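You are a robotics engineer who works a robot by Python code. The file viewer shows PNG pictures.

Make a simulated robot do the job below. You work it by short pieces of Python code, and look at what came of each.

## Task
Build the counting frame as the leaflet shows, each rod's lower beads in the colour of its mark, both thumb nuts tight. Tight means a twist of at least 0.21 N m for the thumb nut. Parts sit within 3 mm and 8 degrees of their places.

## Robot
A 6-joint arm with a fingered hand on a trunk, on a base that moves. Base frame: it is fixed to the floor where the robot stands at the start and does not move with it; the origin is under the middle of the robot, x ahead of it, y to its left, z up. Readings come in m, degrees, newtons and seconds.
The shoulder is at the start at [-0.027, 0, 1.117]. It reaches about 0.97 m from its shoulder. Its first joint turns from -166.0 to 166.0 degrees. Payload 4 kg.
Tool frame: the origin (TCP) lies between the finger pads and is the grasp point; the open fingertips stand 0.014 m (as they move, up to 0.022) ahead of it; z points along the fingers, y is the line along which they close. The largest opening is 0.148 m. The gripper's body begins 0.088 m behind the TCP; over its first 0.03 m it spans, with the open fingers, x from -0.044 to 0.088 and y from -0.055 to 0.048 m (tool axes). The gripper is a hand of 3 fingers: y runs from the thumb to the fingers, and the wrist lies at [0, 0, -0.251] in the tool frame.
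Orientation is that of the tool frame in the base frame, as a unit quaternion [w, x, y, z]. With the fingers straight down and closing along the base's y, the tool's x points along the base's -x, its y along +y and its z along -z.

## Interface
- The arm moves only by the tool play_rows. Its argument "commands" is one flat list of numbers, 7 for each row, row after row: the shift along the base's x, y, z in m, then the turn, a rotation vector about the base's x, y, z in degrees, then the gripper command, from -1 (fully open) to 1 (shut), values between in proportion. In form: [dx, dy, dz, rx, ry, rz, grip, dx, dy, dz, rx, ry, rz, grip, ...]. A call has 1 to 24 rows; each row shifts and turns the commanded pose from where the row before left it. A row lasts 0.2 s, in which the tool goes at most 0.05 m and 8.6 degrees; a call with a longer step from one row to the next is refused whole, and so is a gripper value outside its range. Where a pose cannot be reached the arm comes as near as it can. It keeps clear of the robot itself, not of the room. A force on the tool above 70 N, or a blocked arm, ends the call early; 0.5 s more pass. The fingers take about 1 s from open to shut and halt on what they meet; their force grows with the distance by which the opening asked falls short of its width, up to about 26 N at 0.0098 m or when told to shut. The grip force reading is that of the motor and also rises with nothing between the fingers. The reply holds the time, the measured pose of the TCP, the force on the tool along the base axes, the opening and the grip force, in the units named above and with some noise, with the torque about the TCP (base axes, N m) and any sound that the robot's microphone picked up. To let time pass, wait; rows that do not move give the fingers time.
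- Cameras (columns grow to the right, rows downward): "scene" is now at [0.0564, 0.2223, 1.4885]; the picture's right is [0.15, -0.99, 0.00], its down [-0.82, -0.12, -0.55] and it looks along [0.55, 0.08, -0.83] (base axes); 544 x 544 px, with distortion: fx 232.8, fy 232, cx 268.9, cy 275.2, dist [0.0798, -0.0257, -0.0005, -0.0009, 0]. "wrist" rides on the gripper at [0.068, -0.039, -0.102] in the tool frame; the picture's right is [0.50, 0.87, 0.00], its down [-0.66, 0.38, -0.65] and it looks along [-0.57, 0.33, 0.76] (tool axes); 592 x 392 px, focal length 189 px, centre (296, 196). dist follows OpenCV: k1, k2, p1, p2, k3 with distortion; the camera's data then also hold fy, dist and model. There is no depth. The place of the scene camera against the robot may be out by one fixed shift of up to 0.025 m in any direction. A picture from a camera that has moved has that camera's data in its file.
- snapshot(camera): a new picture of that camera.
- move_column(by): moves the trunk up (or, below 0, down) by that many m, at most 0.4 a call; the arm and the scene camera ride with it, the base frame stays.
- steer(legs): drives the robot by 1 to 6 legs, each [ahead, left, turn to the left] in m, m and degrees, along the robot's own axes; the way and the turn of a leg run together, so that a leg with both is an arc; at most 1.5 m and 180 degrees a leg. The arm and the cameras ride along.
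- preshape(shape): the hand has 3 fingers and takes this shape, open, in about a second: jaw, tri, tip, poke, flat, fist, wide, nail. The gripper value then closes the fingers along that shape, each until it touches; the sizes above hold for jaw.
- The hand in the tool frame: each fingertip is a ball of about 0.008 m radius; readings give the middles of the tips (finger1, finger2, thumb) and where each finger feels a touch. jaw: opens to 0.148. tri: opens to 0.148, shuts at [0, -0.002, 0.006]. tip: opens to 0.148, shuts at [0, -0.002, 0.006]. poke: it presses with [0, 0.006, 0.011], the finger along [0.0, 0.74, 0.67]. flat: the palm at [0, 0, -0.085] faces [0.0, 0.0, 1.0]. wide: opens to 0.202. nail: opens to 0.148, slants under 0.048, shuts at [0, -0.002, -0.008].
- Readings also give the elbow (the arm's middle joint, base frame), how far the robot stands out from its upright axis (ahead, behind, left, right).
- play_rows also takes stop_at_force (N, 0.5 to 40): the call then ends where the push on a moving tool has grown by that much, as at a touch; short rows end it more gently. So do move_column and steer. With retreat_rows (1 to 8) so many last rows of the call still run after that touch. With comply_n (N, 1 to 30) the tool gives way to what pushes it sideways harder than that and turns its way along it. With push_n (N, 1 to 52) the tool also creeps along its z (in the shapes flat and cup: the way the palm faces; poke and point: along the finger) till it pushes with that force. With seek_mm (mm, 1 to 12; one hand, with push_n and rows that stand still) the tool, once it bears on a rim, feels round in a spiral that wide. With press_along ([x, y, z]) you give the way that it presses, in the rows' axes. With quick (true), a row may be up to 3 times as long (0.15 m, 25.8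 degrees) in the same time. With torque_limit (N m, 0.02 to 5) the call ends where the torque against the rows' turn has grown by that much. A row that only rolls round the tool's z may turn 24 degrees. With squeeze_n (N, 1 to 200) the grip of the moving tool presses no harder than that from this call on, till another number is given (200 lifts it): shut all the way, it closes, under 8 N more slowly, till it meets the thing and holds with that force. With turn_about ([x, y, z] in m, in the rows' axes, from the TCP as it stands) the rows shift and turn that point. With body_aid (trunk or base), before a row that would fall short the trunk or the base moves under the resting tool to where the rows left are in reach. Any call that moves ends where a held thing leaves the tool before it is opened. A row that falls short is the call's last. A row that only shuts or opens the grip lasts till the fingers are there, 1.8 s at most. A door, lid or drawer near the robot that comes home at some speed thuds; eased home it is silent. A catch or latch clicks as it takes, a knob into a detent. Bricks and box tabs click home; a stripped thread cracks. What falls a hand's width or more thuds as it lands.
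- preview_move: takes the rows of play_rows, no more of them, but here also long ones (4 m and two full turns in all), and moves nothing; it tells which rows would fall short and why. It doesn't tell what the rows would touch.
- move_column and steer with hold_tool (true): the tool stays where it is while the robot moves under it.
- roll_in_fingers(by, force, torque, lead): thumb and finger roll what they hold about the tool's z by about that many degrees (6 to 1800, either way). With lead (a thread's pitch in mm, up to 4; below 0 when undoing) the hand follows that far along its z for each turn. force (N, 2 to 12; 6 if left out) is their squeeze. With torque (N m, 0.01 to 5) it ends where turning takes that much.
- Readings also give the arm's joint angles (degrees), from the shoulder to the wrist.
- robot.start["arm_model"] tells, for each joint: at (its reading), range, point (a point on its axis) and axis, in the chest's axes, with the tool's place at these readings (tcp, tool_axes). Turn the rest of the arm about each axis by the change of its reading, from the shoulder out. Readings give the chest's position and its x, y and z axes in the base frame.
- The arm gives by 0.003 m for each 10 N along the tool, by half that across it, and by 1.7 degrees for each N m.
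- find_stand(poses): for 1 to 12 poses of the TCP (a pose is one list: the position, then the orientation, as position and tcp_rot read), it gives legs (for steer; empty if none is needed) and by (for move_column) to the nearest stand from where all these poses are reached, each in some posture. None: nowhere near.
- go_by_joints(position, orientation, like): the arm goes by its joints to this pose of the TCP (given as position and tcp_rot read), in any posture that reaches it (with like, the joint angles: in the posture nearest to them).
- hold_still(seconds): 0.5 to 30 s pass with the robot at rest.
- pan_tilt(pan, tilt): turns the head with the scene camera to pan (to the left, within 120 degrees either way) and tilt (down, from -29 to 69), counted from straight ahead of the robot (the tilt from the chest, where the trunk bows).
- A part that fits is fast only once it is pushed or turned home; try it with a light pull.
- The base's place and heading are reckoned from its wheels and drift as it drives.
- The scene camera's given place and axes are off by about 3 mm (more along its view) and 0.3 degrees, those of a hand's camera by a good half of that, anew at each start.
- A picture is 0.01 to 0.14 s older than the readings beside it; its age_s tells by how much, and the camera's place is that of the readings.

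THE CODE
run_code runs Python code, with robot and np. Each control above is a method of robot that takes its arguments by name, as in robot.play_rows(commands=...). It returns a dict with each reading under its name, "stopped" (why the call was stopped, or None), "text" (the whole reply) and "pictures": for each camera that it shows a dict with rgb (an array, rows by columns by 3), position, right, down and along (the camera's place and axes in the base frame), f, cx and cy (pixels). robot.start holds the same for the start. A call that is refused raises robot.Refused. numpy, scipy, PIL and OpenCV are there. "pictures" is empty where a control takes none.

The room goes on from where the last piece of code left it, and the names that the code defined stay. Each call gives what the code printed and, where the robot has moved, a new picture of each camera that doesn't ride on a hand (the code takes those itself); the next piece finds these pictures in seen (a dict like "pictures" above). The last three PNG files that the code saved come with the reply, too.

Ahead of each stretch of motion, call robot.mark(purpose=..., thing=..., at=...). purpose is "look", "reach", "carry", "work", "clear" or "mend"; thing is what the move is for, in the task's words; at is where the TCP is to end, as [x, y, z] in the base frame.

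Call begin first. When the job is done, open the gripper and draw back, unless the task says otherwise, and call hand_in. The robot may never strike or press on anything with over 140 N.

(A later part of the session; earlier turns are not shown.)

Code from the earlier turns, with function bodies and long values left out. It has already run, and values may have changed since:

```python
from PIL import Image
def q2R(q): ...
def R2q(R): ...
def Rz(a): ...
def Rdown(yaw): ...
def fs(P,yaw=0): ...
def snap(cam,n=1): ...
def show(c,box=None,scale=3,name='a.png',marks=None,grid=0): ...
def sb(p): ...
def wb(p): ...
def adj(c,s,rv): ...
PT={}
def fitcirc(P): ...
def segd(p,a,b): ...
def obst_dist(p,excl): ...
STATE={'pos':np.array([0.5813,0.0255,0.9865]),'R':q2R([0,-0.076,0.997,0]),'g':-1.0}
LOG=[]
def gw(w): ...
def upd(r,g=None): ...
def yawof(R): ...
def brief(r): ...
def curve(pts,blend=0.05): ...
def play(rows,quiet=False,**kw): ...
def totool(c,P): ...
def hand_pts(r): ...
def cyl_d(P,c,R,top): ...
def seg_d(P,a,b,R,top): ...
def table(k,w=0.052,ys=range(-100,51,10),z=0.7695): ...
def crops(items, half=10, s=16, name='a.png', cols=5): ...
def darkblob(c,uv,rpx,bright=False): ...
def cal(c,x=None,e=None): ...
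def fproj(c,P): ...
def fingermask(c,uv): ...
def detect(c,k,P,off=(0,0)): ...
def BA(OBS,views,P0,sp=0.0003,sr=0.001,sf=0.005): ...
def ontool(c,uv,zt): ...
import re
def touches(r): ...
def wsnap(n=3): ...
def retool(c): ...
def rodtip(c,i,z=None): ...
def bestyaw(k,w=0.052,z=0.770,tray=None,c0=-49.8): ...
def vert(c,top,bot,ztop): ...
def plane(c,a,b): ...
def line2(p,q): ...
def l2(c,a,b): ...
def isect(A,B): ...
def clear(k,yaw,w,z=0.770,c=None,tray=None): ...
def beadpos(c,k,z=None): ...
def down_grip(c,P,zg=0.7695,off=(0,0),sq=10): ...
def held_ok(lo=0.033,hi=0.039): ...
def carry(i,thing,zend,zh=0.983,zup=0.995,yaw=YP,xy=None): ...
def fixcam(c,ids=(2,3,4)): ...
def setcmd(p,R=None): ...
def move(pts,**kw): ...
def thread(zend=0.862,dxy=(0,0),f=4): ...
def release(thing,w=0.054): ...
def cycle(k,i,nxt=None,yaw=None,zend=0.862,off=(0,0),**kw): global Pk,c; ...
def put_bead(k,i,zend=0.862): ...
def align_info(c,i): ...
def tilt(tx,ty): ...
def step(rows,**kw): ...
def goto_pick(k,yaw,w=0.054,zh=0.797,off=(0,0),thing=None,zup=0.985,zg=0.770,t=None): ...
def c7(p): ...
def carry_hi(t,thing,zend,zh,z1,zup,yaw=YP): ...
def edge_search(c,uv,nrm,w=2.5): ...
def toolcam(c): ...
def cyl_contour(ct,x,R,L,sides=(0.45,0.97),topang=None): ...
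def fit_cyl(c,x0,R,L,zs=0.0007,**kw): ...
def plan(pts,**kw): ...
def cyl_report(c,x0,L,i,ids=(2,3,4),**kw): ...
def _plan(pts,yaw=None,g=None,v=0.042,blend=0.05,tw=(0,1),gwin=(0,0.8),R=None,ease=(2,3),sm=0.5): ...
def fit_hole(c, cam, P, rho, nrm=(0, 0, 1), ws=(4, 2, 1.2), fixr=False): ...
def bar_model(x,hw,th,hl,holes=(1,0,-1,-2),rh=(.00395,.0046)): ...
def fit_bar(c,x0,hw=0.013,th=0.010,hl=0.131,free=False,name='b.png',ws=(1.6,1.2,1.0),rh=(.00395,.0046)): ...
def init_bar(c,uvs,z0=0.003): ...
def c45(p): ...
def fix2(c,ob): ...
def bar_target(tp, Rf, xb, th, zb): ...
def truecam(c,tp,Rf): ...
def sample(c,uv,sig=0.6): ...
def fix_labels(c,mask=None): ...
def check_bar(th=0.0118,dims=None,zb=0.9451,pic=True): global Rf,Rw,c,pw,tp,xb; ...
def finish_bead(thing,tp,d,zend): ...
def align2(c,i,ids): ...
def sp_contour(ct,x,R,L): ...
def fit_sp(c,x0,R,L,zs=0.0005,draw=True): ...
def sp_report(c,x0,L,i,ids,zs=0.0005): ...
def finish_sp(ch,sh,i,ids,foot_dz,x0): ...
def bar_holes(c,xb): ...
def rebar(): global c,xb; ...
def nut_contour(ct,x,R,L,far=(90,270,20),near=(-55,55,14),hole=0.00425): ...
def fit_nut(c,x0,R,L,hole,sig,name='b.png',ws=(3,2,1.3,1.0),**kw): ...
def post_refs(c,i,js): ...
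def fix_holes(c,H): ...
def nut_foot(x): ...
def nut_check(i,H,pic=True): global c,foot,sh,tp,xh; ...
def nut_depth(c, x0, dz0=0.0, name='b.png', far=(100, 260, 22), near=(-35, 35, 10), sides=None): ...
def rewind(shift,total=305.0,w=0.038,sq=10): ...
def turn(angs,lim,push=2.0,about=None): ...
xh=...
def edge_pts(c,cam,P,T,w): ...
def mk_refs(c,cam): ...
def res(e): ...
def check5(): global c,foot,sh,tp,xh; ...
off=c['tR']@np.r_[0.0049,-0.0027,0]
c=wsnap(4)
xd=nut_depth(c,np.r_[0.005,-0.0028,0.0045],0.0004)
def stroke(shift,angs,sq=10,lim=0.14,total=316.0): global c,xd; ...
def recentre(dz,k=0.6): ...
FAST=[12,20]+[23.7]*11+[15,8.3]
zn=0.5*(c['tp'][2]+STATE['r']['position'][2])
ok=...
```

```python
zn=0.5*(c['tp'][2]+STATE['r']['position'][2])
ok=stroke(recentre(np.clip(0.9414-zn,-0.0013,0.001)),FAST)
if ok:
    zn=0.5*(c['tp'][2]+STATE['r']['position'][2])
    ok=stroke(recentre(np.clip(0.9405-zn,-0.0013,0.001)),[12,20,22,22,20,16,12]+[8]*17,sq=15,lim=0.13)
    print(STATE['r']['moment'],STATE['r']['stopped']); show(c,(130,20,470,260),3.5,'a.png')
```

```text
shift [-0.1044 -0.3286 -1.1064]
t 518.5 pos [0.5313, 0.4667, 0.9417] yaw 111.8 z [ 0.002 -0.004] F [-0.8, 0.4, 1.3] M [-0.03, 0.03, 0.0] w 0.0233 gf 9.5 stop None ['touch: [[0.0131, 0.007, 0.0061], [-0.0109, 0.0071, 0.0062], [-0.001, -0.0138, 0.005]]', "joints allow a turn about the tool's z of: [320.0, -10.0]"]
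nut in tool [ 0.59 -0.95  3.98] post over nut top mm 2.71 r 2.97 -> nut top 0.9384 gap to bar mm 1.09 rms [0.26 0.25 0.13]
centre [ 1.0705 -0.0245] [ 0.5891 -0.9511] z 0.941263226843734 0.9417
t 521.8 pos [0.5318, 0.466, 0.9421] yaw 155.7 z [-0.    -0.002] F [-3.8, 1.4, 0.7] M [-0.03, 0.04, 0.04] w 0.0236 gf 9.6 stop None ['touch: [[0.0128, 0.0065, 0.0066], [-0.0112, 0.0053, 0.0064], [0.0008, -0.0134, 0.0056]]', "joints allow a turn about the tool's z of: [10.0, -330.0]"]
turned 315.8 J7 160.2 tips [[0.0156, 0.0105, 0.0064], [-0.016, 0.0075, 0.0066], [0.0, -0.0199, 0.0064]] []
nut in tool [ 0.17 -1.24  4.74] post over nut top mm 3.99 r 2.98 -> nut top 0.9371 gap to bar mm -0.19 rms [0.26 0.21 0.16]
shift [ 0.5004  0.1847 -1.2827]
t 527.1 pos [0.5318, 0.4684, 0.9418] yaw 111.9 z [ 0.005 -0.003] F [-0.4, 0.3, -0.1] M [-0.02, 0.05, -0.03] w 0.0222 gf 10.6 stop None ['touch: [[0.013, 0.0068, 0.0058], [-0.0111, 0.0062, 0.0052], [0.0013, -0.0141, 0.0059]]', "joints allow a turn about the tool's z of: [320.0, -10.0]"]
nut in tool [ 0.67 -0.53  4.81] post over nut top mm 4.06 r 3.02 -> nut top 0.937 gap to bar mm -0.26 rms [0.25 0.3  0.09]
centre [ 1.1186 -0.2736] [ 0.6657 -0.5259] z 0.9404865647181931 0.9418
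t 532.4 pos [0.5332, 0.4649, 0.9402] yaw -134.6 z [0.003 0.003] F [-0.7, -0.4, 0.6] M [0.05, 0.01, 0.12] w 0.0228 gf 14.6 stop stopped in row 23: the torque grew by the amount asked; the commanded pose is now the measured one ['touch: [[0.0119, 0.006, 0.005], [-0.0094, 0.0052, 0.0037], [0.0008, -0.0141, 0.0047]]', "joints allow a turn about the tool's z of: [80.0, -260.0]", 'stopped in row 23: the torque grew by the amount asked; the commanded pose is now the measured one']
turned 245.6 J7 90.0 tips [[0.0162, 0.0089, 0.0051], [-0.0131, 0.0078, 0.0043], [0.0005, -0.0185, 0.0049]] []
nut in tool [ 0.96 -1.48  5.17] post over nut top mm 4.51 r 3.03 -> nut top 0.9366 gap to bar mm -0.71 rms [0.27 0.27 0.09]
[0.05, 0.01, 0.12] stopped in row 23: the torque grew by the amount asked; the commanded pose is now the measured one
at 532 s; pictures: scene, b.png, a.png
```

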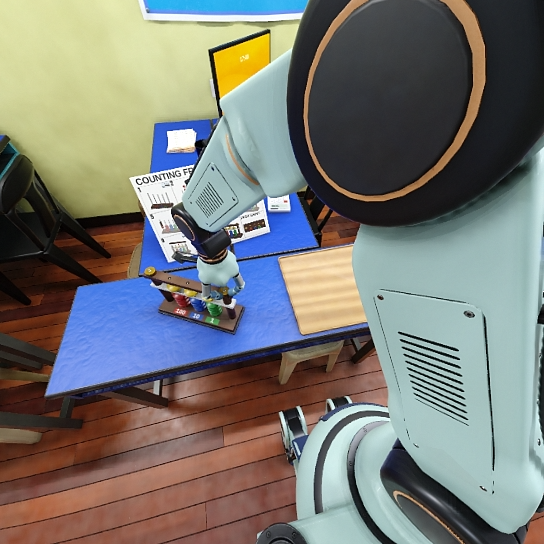

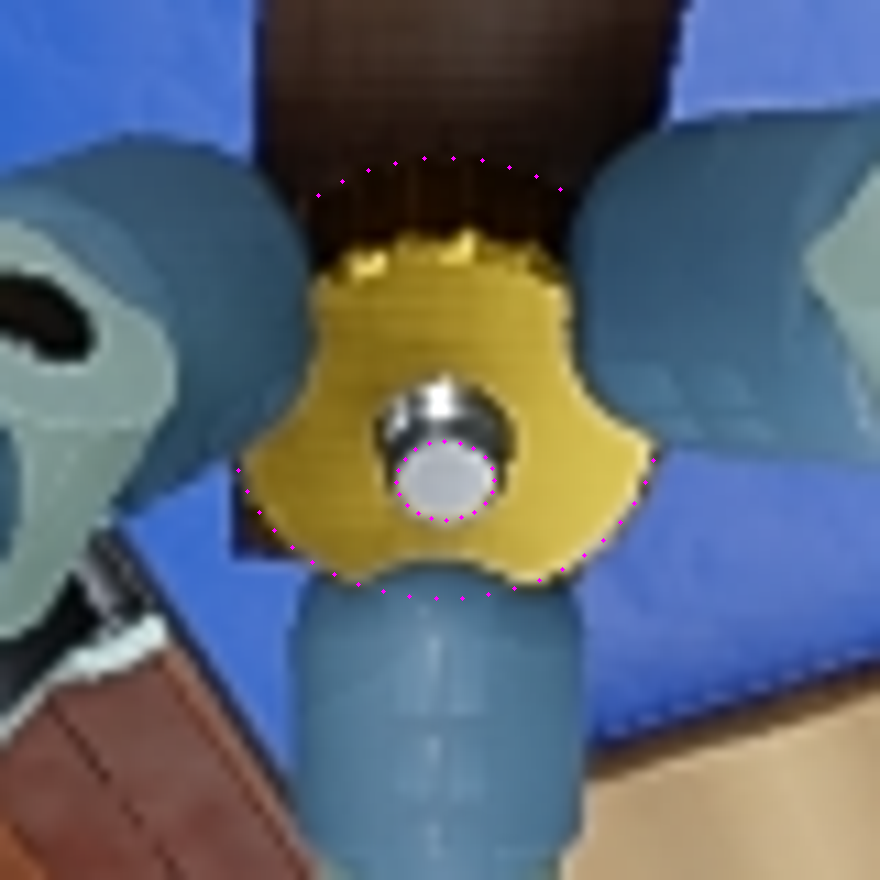

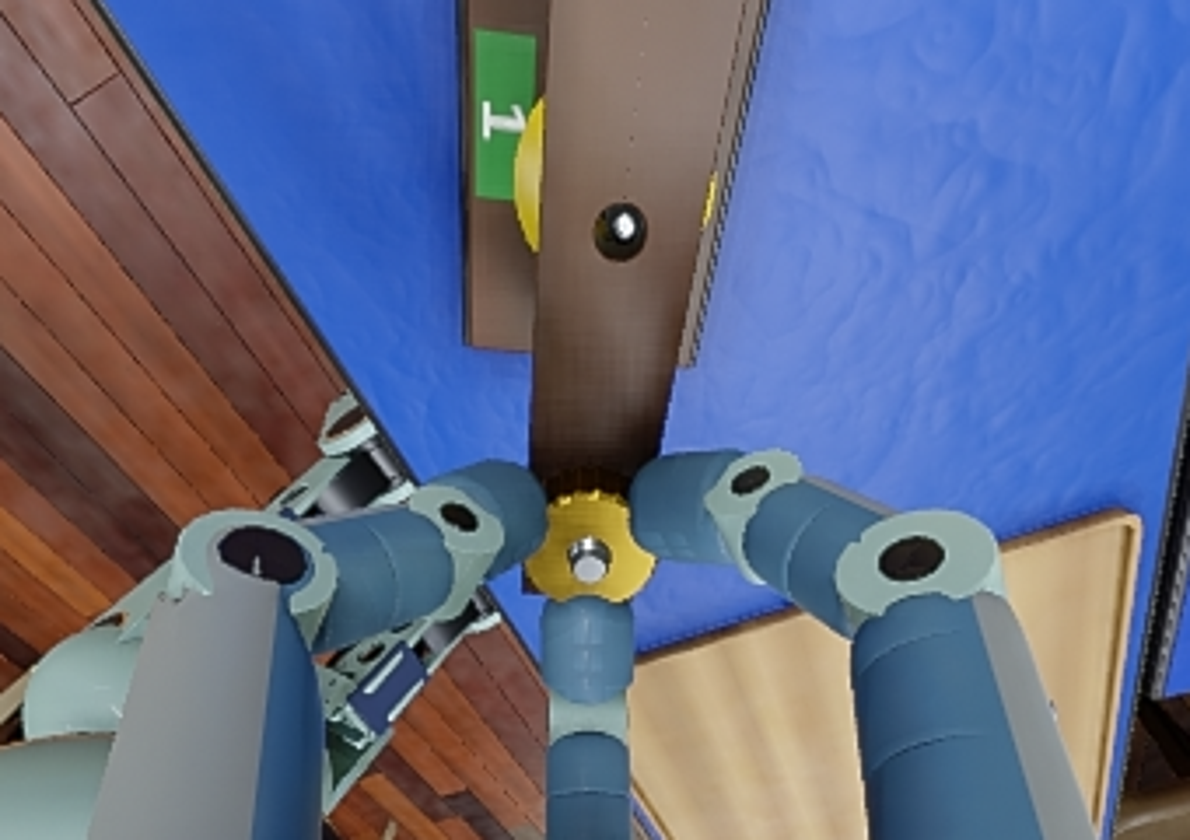

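```python
r=turn([2.0]*22,0.22,push=0); print(r['text'])
c=wsnap(4); xd=nut_depth(c,xd,xd[3]); show(c,(130,20,470,260),3.5,'a.png')
```

```text
t 538.9 pos [0.5318, 0.4679, 0.9408] yaw -178.1 z [0. 0.] F [-2.9, 6.4, -0.4] M [-0.04, 0.02, 0.29] w 0.0214 gf 15.0 stop None ['touch: [[0.0142, 0.005, 0.0045], [-0.0131, 0.0028, 0.0046], [-0.0002, -0.0113, 0.0048]]', "joints allow a turn about the tool's z of: [30.0, -300.0]"]
turned 43.8 J7 133.8 tips [[0.0167, 0.0064, 0.0053], [-0.0175, 0.0047, 0.0054], [0.0002, -0.0166, 0.0049]] []
time_s: 538.9
position: [0.5318, 0.4679, 0.9408]
tcp_rot: [0.0, 1.0, 0.017, 0.0]
force: [-2.9, 6.4, -0.4]
moment: [-0.04, 0.02, 0.29]
width: 0.0214
gripper_force: 15.0
shape: jaw
fingertips: [[0.0167, 0.0064, 0.0053], [-0.0175, 0.0047, 0.0054], [0.0002, -0.0166, 0.0049]]
touch: [[0.0142, 0.005, 0.0045], [-0.0131, 0.0028, 0.0046], [-0.0002, -0.0113, 0.0048]]
joint angles: [-32.5, 22.7, 0.0, 108.7, -6.3, 41.9, 133.8]
elbow: [0.3476, 0.2841, 1.4238]
joints allow a turn about the tool's z of: [30.0, -300.0]
trunk travel left (down, up): [-0.267, 0.05]
robot x, y, heading: [0.196, 0.1634, 8.7]
stands out: [0.477, 0.283, 0.348, 0.26]
chest position: [0.1392, 0.1566, 1.1223]
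chest axes: [[0.9787, 0.15, -0.1399], [-0.1516, 0.9884, -0.0008], [0.1382, 0.022, 0.9902]]
head pan, tilt: [-12.0, 56.0]
nut in tool [ 5.18 -2.66 -0.76] post over nut top mm 4.66 r 3.39 -> nut top 0.9364 gap to bar mm -0.86 rms [0.19 0.41 0.27]
at 539 s; pictures: scene, b.png, a.png
```

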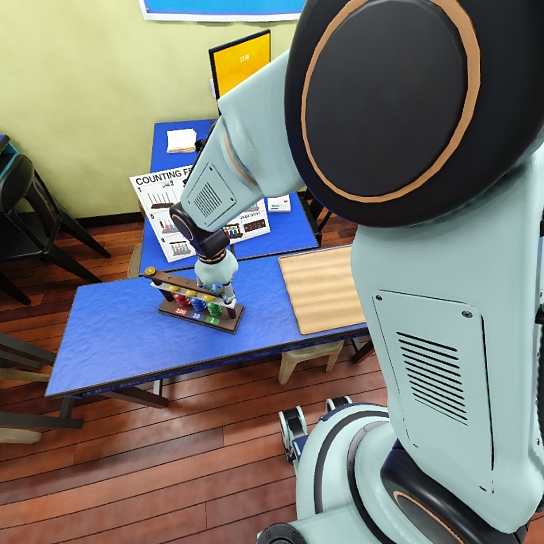

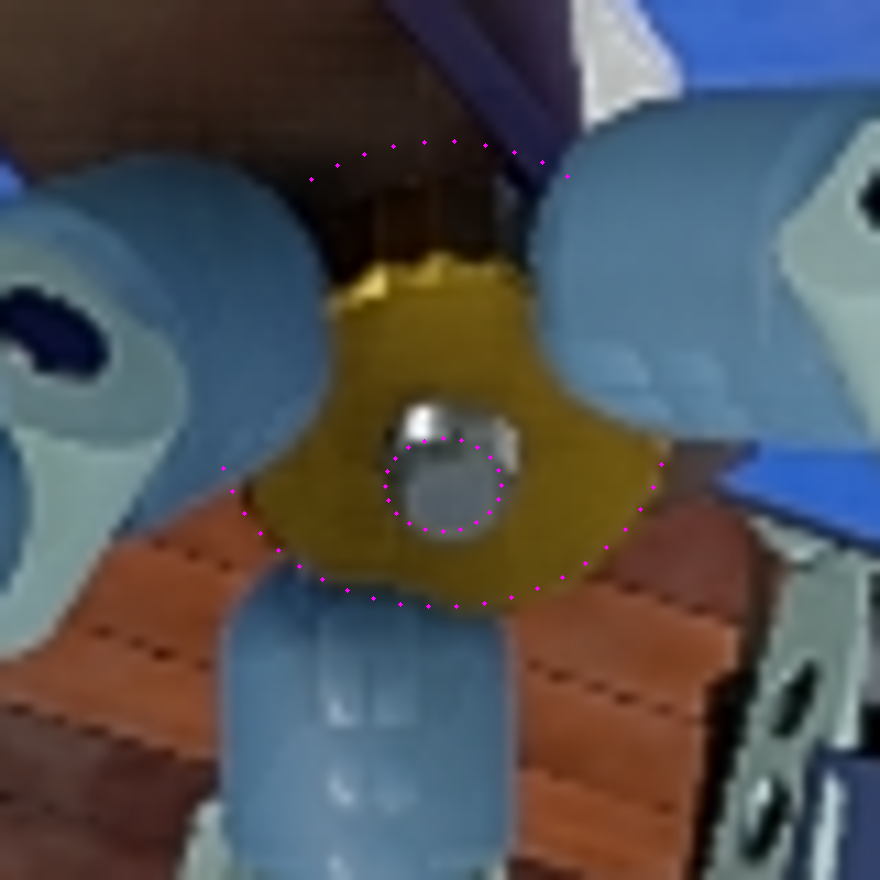

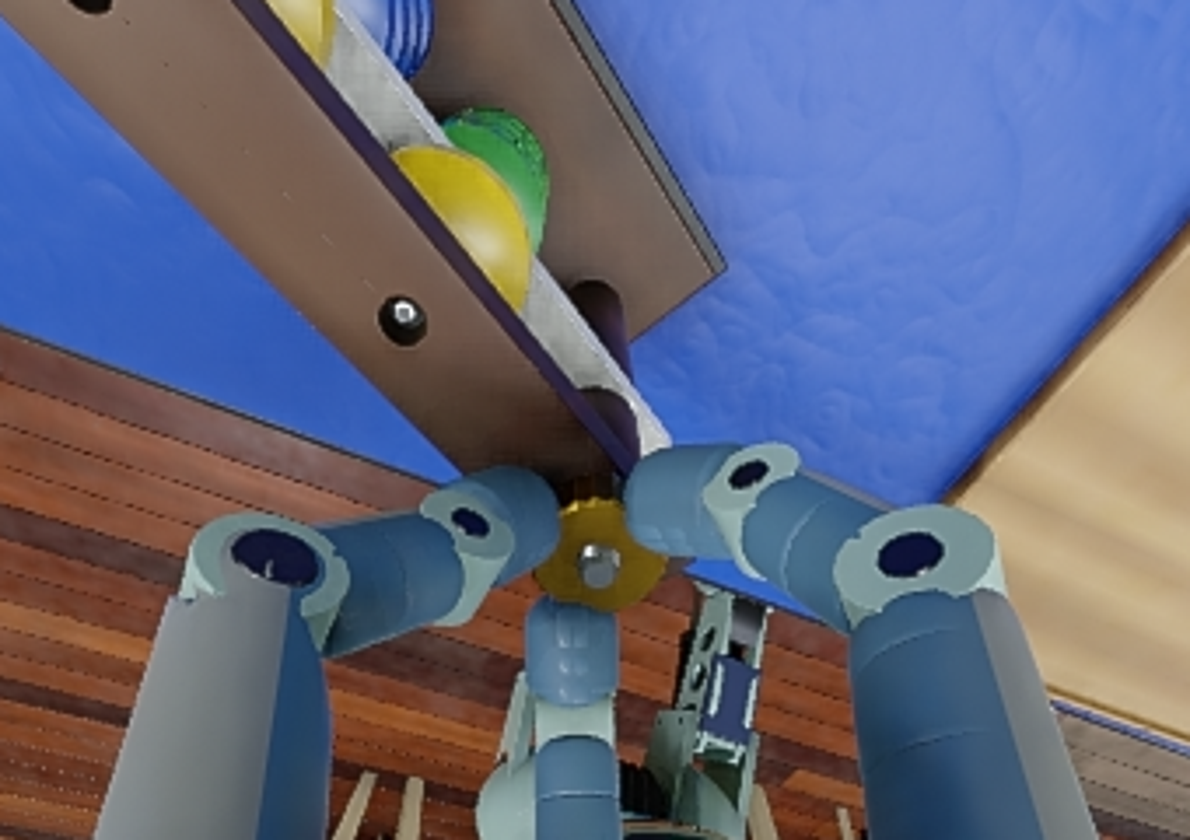

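```python
Ms=[]
for i in range(3):
    r=robot.hold_still(seconds=0.5); upd(r,1.0); Ms.append(r['moment'][2]); print(r['moment'],r.get('mean force'),r['gripper_force'],r['chest position'])
print(np.mean(Ms))
free=[L['moment'][2] for L in LOG if L['gripper_force']<0.3 and L['time_s']>300]; print('bias',np.mean(free),'sd',np.std(free),len(free))
```

```text
[0.0, 0.0, 0.23] [-2.04, 7.99, -0.16] 15.3 [0.1392, 0.1567, 1.1223]
[0.01, -0.01, 0.27] [-2.02, 8.89, -0.07] 15.2 [0.1392, 0.1567, 1.1223]
[0.02, 0.04, 0.24] [-2.08, 8.2, 0.19] 15.1 [0.1392, 0.1567, 1.1223]
0.24666666666666667
bias -0.002592592592592593 sd 0.017969643660308447 27
at 540 s; pictures: scene
```

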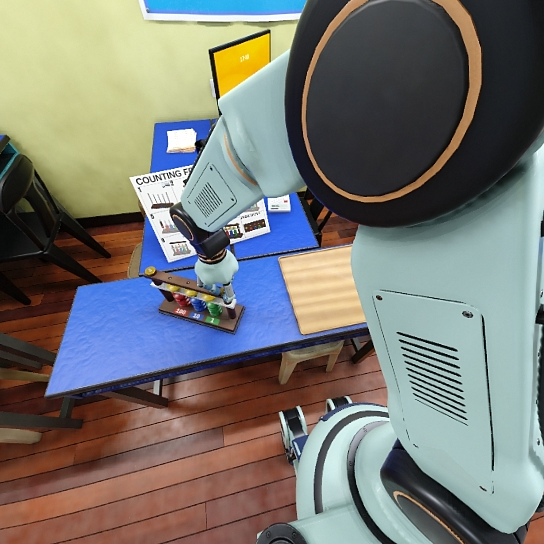

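```python
r=rewind(np.array([-0.0005,0.0018,0.0]),total=63,sq=15)
t=touches(r); print(fitcirc(t))
if t and all(x is not None and x[2]<0.009 for x in t) and not r['stopped']:
    r=turn([2.5]*4+[1.6]*18,0.33,push=0); print(r['text'])
    c=wsnap(4); show(c,(130,20,470,260),3.5,'a.png')
```

```text
t 545.6 pos [0.5322, 0.4668, 0.9392] yaw -115.6 z [-0.001  0.002] F [-0.1, -2.9, 2.1] M [0.03, 0.0, 0.02] w 0.0231 gf 15.4 stop None ['touch: [[0.0126, 0.0072, 0.0056], [-0.0108, 0.0073, 0.0052], [0.0006, -0.0134, 0.0066]]', "joints allow a turn about the tool's z of: [100.0, -240.0]"]
(array([0.0009, 0.0002]), np.float64(0.013640517660799788))
t 552.5 pos [0.5312, 0.4684, 0.9398] yaw -153.8 z [-0.     0.002] F [-0.9, 3.4, -0.1] M [0.0, -0.03, 0.17] w 0.0227 gf 14.7 stop None ['touch: [[0.0121, 0.0104, 0.0055], [-0.0141, 0.0028, 0.005], [0.0001, -0.0116, 0.0042]]', "joints allow a turn about the tool's z of: [60.0, -280.0]"]
turned 38.6 J7 109.7 tips [[0.016, 0.012, 0.0064], [-0.0191, 0.0039, 0.0042], [0.0001, -0.0152, 0.0049]] []
time_s: 552.5
position: [0.5312, 0.4684, 0.9398]
tcp_rot: [-0.001, 0.974, 0.227, 0.0]
force: [-0.9, 3.4, -0.1]
moment: [0.0, -0.03, 0.17]
width: 0.0227
gripper_force: 14.7
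shape: jaw
fingertips: [[0.016, 0.012, 0.0064], [-0.0191, 0.0039, 0.0042], [0.0001, -0.0152, 0.0049]]
touch: [[0.0121, 0.0104, 0.0055], [-0.0141, 0.0028, 0.005], [0.0001, -0.0116, 0.0042]]
joint angles: [-32.6, 22.8, 0.0, 108.6, -6.4, 41.8, 109.7]
elbow: [0.3441, 0.2842, 1.4239]
joints allow a turn about the tool's z of: [60.0, -280.0]
trunk travel left (down, up): [-0.267, 0.05]
robot x, y, heading: [0.196, 0.1635, 8.7]
stands out: [0.458, 0.283, 0.348, 0.26]
chest position: [0.1386, 0.1556, 1.1214]
chest axes: [[0.9787, 0.1501, -0.14], [-0.1516, 0.9884, -0.0004], [0.1384, 0.0216, 0.9901]]
head pan, tilt: [-12.0, 56.0]
at 552 s; pictures: scene, a.png
```

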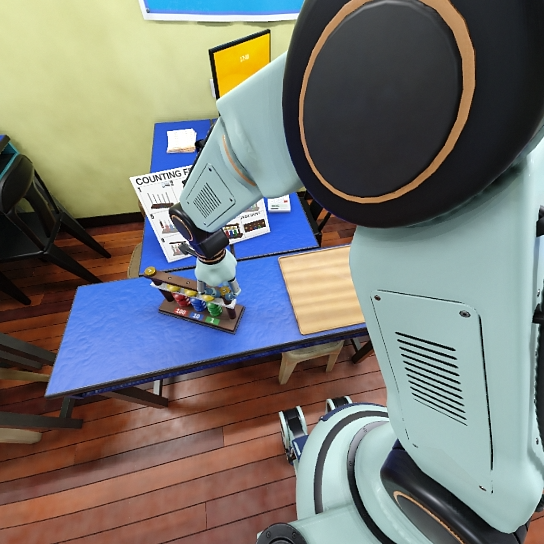

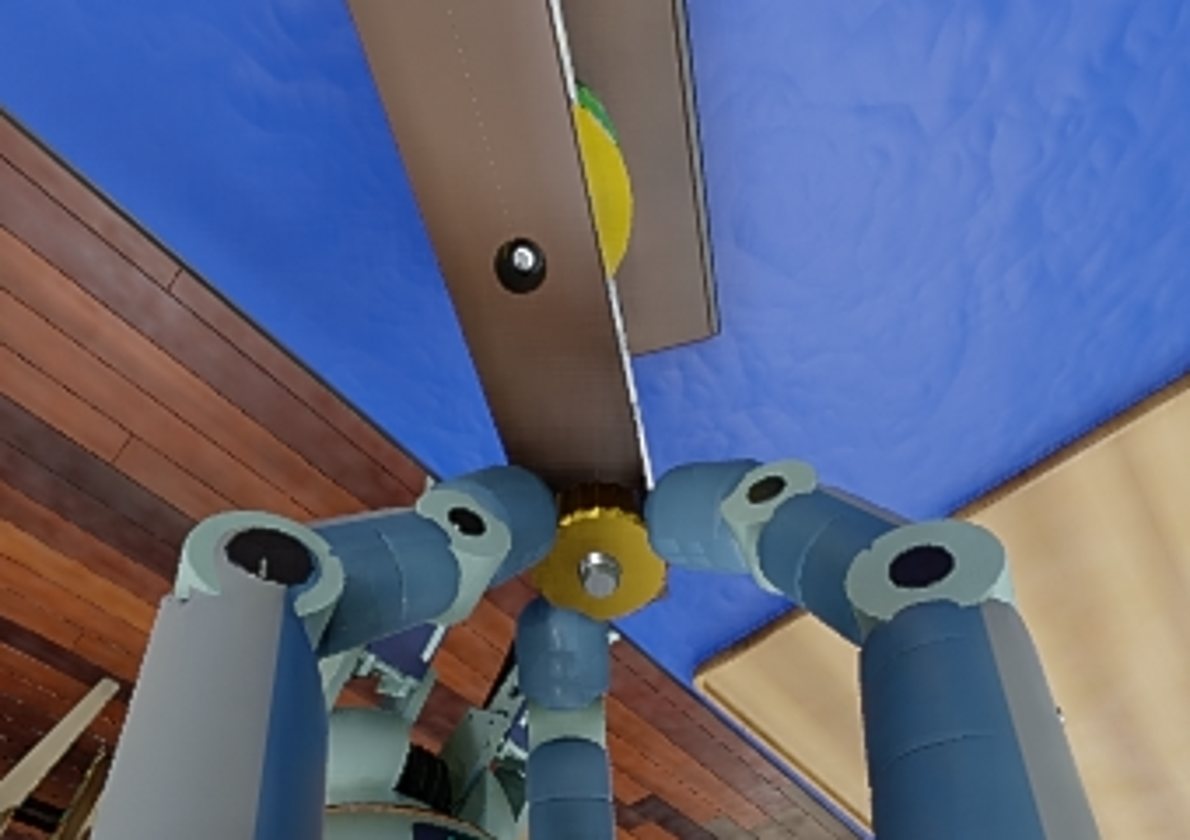

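```python
print([l for L in LOG[-40:] for l in L['text'].split('\n') if re.search('sound|heard|crack|click|thud',l)])
robot.mark(purpose='mend',thing='thumb nut',at=[0.5327,0.4669,0.940])
r=robot.play_rows(commands=[0,0,0,0,0,0,gw(0.036)]); upd(r,gw(0.036)); brief(r)
cK0=wsnap(6); xd=nut_depth(cK0,np.r_[0.0005,0,0.004],0.0047,name='c.png',far=(70,290,26)); print(cK0['tp'])
r=robot.play_rows(commands=[0,0,0,0,0,0,1.0],squeeze_n=24); upd(r,1.0); brief(r); print(r['fingertips'])
t=touches(r); print(fitcirc(t))
if t and all(x is not None and x[2]<0.009 for x in t) and not r['stopped']:
    r=turn([3.5]*11,0.32,push=0); print(r['text'])
    c=wsnap(4); show(c,(130,20,470,260),3.5,'a.png')
```

```text
[]
t 553.8 pos [0.5321, 0.4679, 0.9391] yaw -154.1 z [-0.002  0.002] F [0.9, -0.1, -0.2] M [0.01, -0.02, 0.01] w 0.0348 gf 0.0 stop None ['mean force: [-0.33, 1.06, 0.84]', "joints allow a turn about the tool's z of: [60.0, -280.0]"]
nut in tool [-0.19  0.28  3.51] post over nut top mm 4.42 r 2.96 -> nut top 0.9367 gap to bar mm -0.62 rms [0.27 0.19 0.2 ]
[0.5321 0.4666 0.9394]
t 554.7 pos [0.5313, 0.4687, 0.9421] yaw -154.1 z [-0.001  0.006] F [-3.8, 3.9, 2.8] M [0.11, 0.1, 0.05] w 0.0206 gf 0.1 stop None ['mean force: [-1.27, 0.72, 1.18]', 'touch: [[0.013, 0.0088, 0.0065], -, -]', "joints allow a turn about the tool's z of: [60.0, -280.0]"]
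[[0.0194, 0.0107, 0.0062], [-0.0205, 0.0128, 0.0061], [-0.001, -0.0179, 0.0079]]
Traceback (most recent call last):
  File "code150", line 6, in <module>
    t=touches(r); print(fitcirc(t))
                        ~~~~~~~^^^
  File "code11", line 3, in fitcirc
    P=np.array(P)[:,:2];A=np.c_[2*P,np.ones(len(P))];s=np.linalg.lstsq(A,(P**2).sum(1),rcond=None)[0]
      ~~~~~~~~^^^
ValueError: setting an array element with a sequence. The requested array has an inhomogeneous shape after 1 dimensions. The detected shape was (3,) + inhomogeneous part.
at 555 s; pictures: scene, c.png
```

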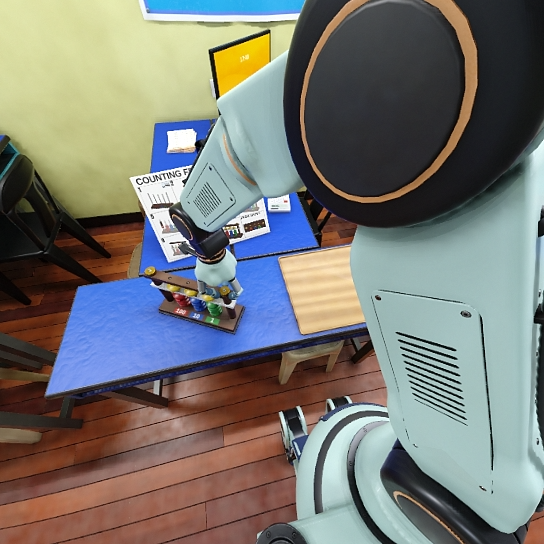

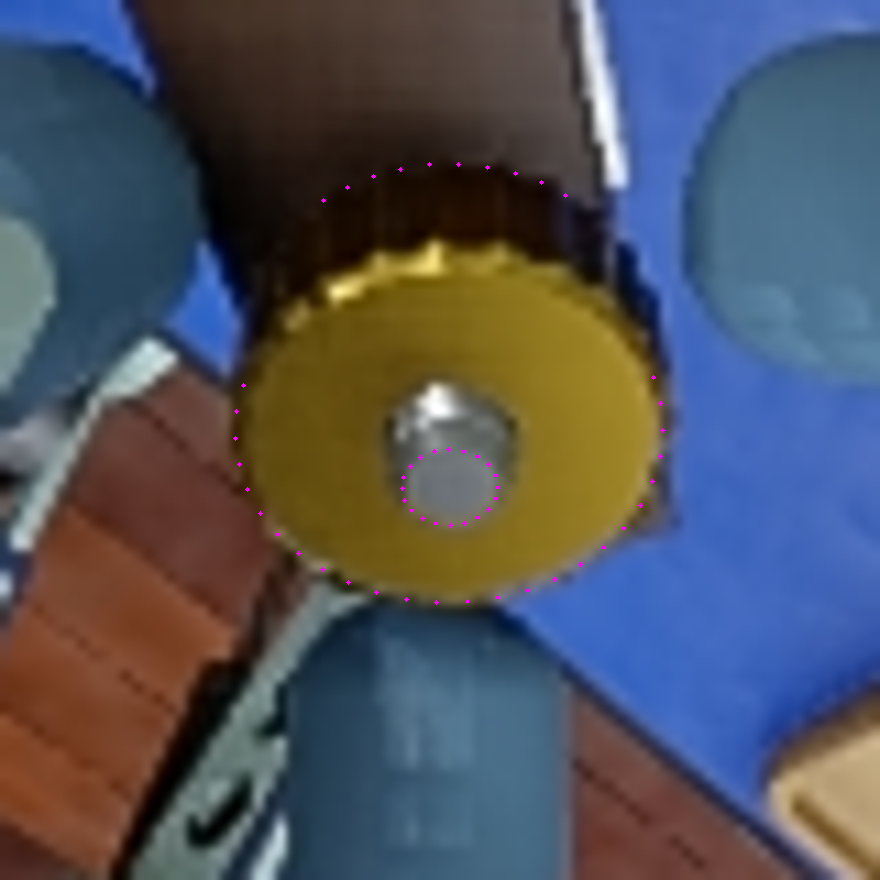

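```python
r=robot.hold_still(seconds=0.7); upd(r,1.0); brief(r); print(r['fingertips'])
c=wsnap(4); show(c,(200,100,400,260),5,'a.png')
```

```text
t 555.4 pos [0.5298, 0.4696, 0.9408] yaw -153.9 z [-0.004  0.007] F [-6.0, 5.8, 2.2] M [0.35, 0.21, 0.17] w 0.0176 gf 24.2 stop None ['mean force: [-5.04, 4.93, 2.99]', 'touch: [[0.0136, 0.0077, 0.005], [-0.0118, 0.0075, 0.0044], [0.0006, -0.0101, 0.0079]]']
[[0.0178, 0.0107, 0.0056], [-0.016, 0.0091, 0.0036], [-0.0002, -0.0164, 0.0084]]
at 555 s; pictures: scene, a.png
```

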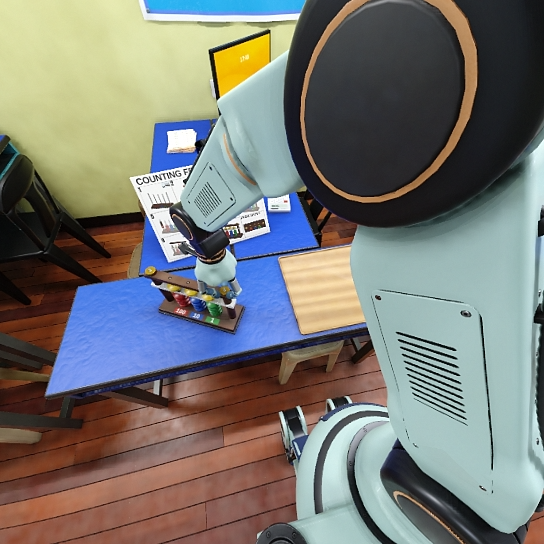

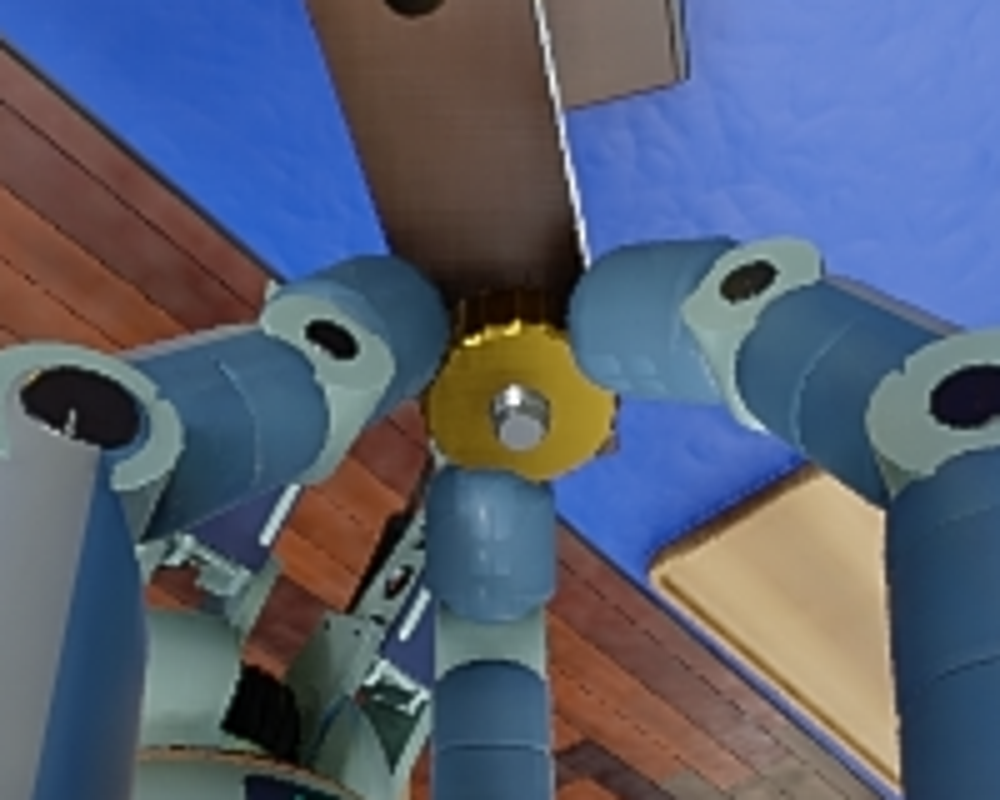

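```python
g=gw(0.036)
rows=[[0,0,0,0,0,0,g],[0,-0.0002,0.001,0,0,8,g],[0,0,0,0,0,16,g],[0,0,0,0,0,8,g],[0,0,0,0,0,0,g]]
r=robot.play_rows(commands=[float(x) for x in np.ravel(rows)],squeeze_n=7.5); upd(r,g); brief(r)
r=robot.play_rows(commands=[0,0,0,0,0,0,1.0],squeeze_n=7.5); upd(r,1.0); brief(r); print(r['fingertips'])
r=robot.play_rows(commands=[0,0,0,0,0,0,1.0]*3,squeeze_n=20); upd(r,1.0); brief(r); print(r['fingertips'])
c=wsnap(4); show(c,(200,100,400,260),5,'a.png')
```

```text
t 558.0 pos [0.5322, 0.4672, 0.9414] yaw -122.1 z [0.003 0.004] F [0.2, -0.7, -0.5] M [0.01, -0.02, 0.0] w 0.0351 gf 0.0 stop None ["joints allow a turn about the tool's z of: [90.0, -250.0]"]
t 559.4 pos [0.5317, 0.4672, 0.9412] yaw -122.1 z [0.001 0.003] F [-1.7, -0.7, 0.2] M [-0.02, 0.03, 0.0] w 0.0212 gf 7.4 stop None ['mean force: [-0.48, -0.36, 0.52]', 'touch: [[0.0109, 0.0082, 0.0054], [-0.0122, 0.0078, 0.0064], [0.0004, -0.0117, 0.0057]]', "joints allow a turn about the tool's z of: [90.0, -250.0]"]
[[0.0165, 0.0103, 0.0058], [-0.0175, 0.01, 0.0055], [0.0001, -0.0178, 0.006]]
t 560.0 pos [0.5327, 0.469, 0.9406] yaw -122.1 z [0.001 0.003] F [-2.9, -0.8, -0.1] M [-0.02, 0.03, 0.0] w 0.0217 gf 20.1 stop None ['mean force: [-2.15, -0.41, 0.13]', 'touch: [[0.012, 0.0078, 0.0054], [-0.0113, 0.0084, 0.0064], [-0.0002, -0.0107, 0.0047]]', "joints allow a turn about the tool's z of: [90.0, -250.0]"]
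[[0.015, 0.0095, 0.0051], [-0.0175, 0.01, 0.0055], [-0.0002, -0.0166, 0.005]]
at 560 s; pictures: scene, a.png
```

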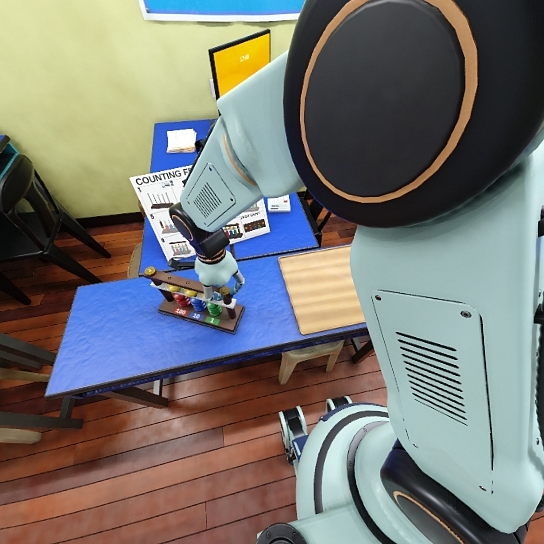

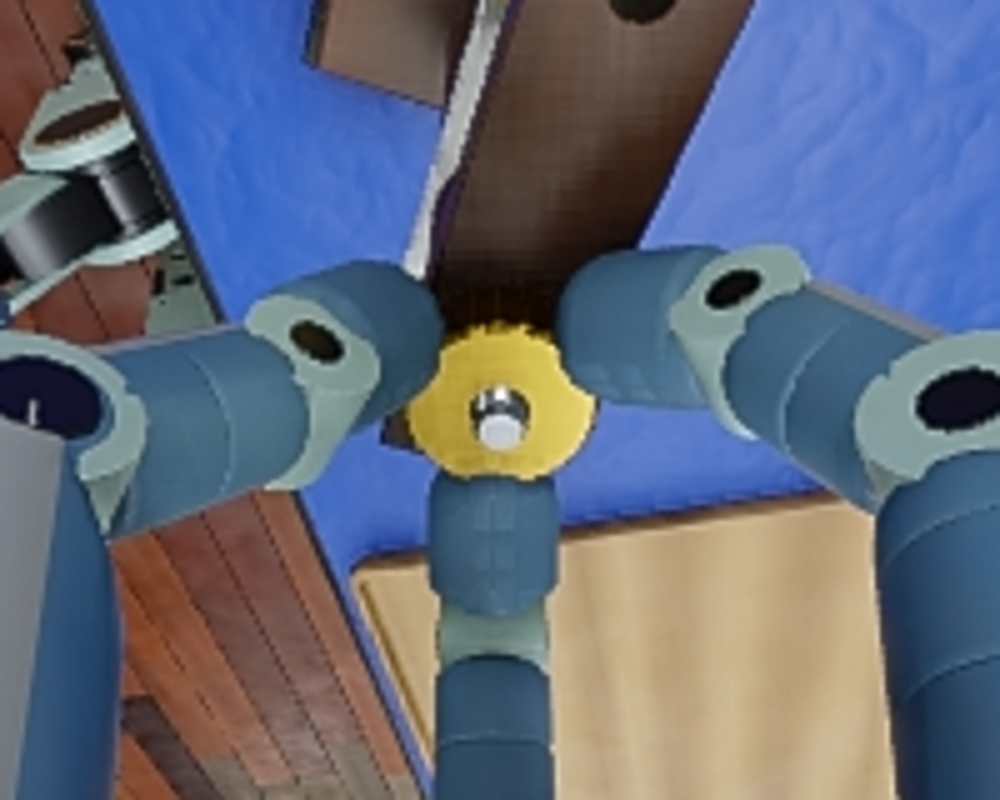

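```python
robot.mark(purpose='work',thing='thumb nut',at=[0.5327,0.4669,0.941])
r=turn([3.0]*12,0.32,push=0); print(r['text'])
c=wsnap(4); show(c,(200,100,400,260),5,'a.png')
```

```text
t 563.4 pos [0.5323, 0.4694, 0.9403] yaw -146.3 z [-0.002 -0.001] F [-0.7, 0.8, 0.4] M [-0.01, 0.02, 0.32] w 0.0209 gf 20.4 stop stopped in row 9: the torque grew by the amount asked; the commanded pose is now the measured one ['touch: [[0.0124, 0.0073, 0.0049], [-0.0106, 0.0084, 0.005], [0.001, -0.0118, 0.0056]]', "joints allow a turn about the tool's z of: [70.0, -270.0]", 'stopped in row 9: the torque grew by the amount asked; the commanded pose is now the measured one']
turned 24.2 J7 102.2 tips [[0.0163, 0.0063, 0.0056], [-0.0142, 0.0098, 0.005], [-0.0005, -0.0148, 0.0053]] []
time_s: 563.4
position: [0.5323, 0.4694, 0.9403]
tcp_rot: [0.0, 0.957, 0.29, -0.001]
force: [-0.7, 0.8, 0.4]
moment: [-0.01, 0.02, 0.32]
width: 0.0209
gripper_force: 20.4
shape: jaw
fingertips: [[0.0163, 0.0063, 0.0056], [-0.0142, 0.0098, 0.005], [-0.0005, -0.0148, 0.0053]]
touch: [[0.0124, 0.0073, 0.0049], [-0.0106, 0.0084, 0.005], [0.001, -0.0118, 0.0056]]
joint angles: [-32.6, 22.9, 0.0, 108.6, -6.5, 42.1, 102.2]
elbow: [0.3447, 0.285, 1.4201]
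joints allow a turn about the tool's z of: [70.0, -270.0]
trunk travel left (down, up): [-0.267, 0.05]
robot x, y, heading: [0.1961, 0.1634, 8.7]
stands out: [0.449, 0.283, 0.347, 0.26]
chest position: [0.1381, 0.1553, 1.1217]
chest axes: [[0.9787, 0.15, -0.1399], [-0.1515, 0.9885, -0.0001], [0.1383, 0.0213, 0.9902]]
head pan, tilt: [-12.0, 56.0]
stopped in row 9: the torque grew by the amount asked; the commanded pose is now the measured one
at 563 s; pictures: scene, a.png
```

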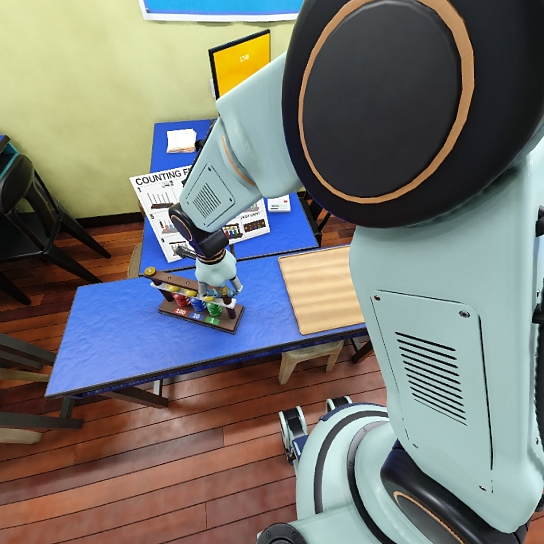

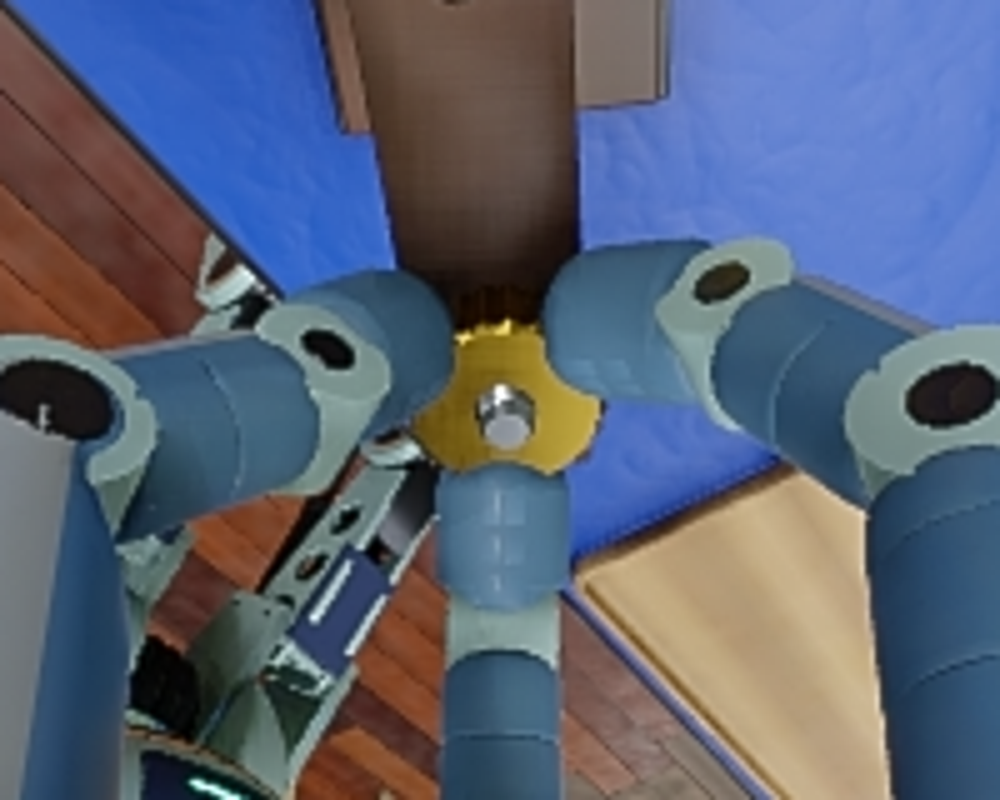

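```python
r=STATE['r']; setcmd(np.array(r['position']),q2R(r['tcp_rot']))
p=STATE['pos'].copy(); end=[0.50,0.36,1.06]
robot.mark(purpose='clear',thing='thumb nut',at=end)
r=step([[0,0,0,0,0,0,gw(0.042)]],squeeze_n=200)
r=move([[p[0],p[1],1.01],end],yaw=-50,g=gw(0.10),blend=[0.04],tw=(0.25,0.95),gwin=(0.4,0.8),v=0.025)
cf=wsnap(6); cs=snap('scene',6)
show(cs,(120,140,290,350),5.5,'b.png'); show(cf,None,2.2,'a.png')
print(r['text'])
```

```text
t 564.6 pos [0.5326, 0.469, 0.9403] yaw -147.0 z [-0.002 -0.001] F [-0.7, -1.3, 0.2] M [-0.01, -0.01, -0.05] w 0.041 gf 0.1 stop None ['mean force: [-0.57, 0.39, -0.2]', "joints allow a turn about the tool's z of: [70.0, -270.0]"]
t 569.0 pos [0.4982, 0.3592, 1.0604] yaw -50.9 z [0.001 0.006] F [-0.2, 0.2, 0.4] M [0.0, 0.01, -0.01] w 0.0985 gf 0.0 stop None ["joints allow a turn about the tool's z of: [170.0, -160.0]"]
time_s: 569.0
position: [0.4982, 0.3592, 1.0604]
tcp_rot: [-0.001, 0.43, 0.903, 0.003]
force: [-0.2, 0.2, 0.4]
moment: [0.0, 0.01, -0.01]
width: 0.0985
gripper_force: 0.0
shape: jaw
fingertips: [[0.0502, 0.029, 0.006], [-0.0503, 0.0285, 0.0063], [-0.0006, -0.0581, 0.006]]
joint angles: [-24.1, -0.4, 0.0, 119.1, -3.8, 53.9, -4.3]
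elbow: [0.25, 0.1886, 1.4827]
joints allow a turn about the tool's z of: [170.0, -160.0]
trunk travel left (down, up): [-0.267, 0.05]
robot x, y, heading: [0.196, 0.1634, 8.7]
stands out: [0.405, 0.283, 0.347, 0.26]
chest position: [0.138, 0.1551, 1.1216]
chest axes: [[0.9787, 0.1501, -0.1398], [-0.1516, 0.9884, 0.0001], [0.1382, 0.0211, 0.9902]]
head pan, tilt: [-12.0, 56.0]
at 569 s; pictures: scene, b.png, a.png
```

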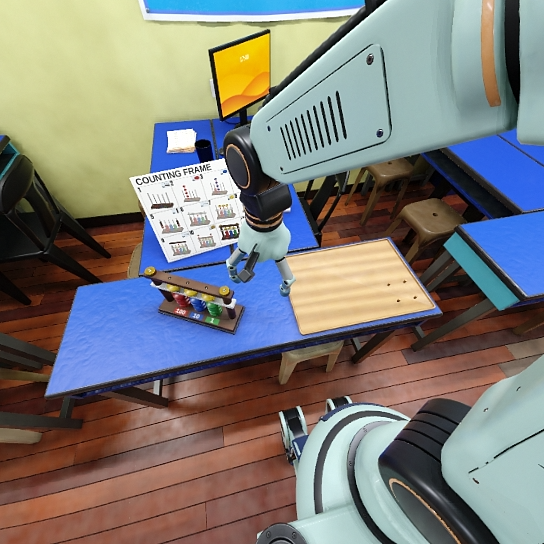

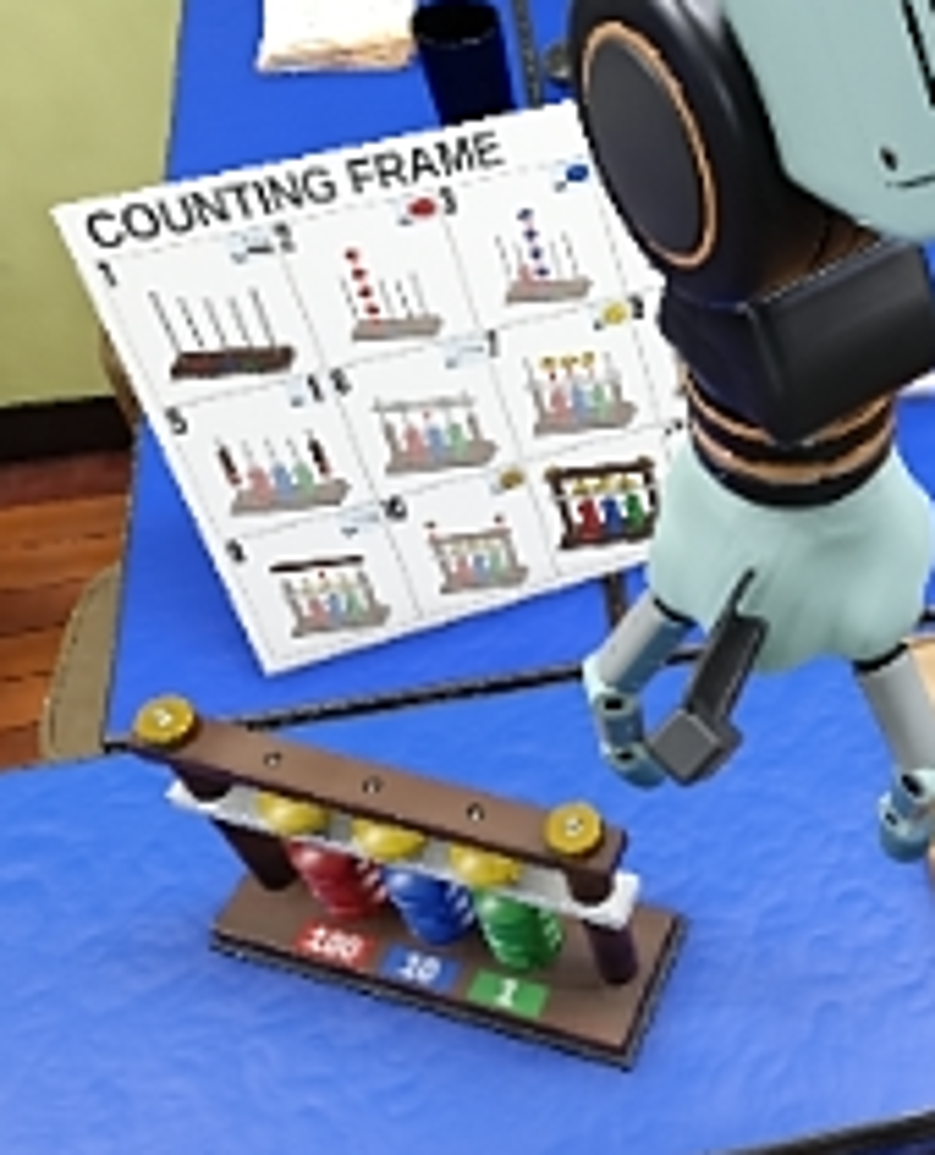

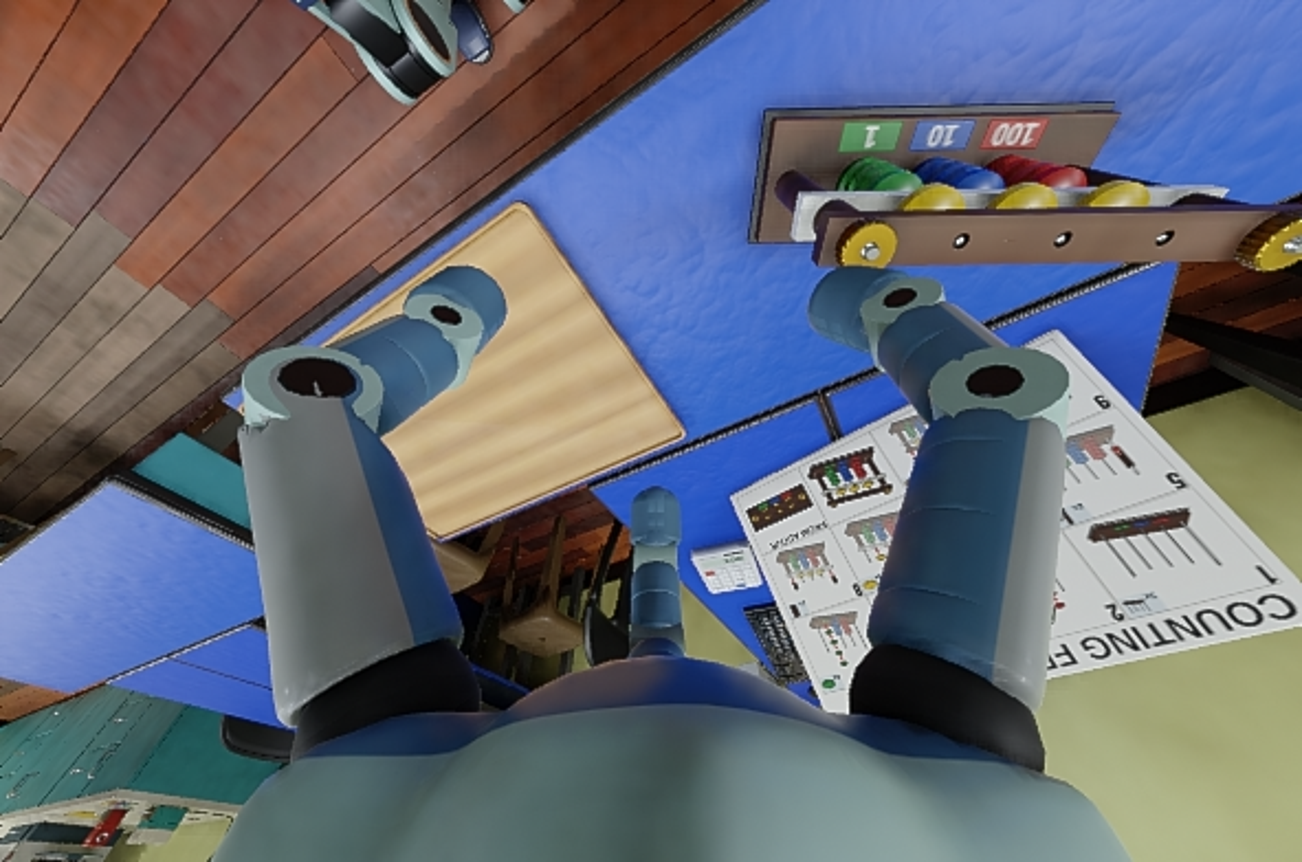

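```python
cc=cal(cf)
for j in (2,3,4):
    P,b=rodtip(cf,j); print(j,None if P is None else np.round((P-PT['rod%d'%j])[:2]*1000,1))
im=Image.fromarray(cf['rgb']).crop((325,30,592,140)).resize((1335,550),Image.BICUBIC).rotate(180); im.save('a.png')
print([ (L['time_s'],l) for L in LOG for l in L['text'].split('\n') if re.search('sound|heard|crack|click|thud',l)])
print('max force',max(np.linalg.norm(L['force']) for L in LOG))
```

```text
2 [-1.3 -0.6]
3 [-1.4 -0.3]
4 [-1.4 -0.2]
[]
max force 24.697570730741923
at 569 s; pictures: a.png
```

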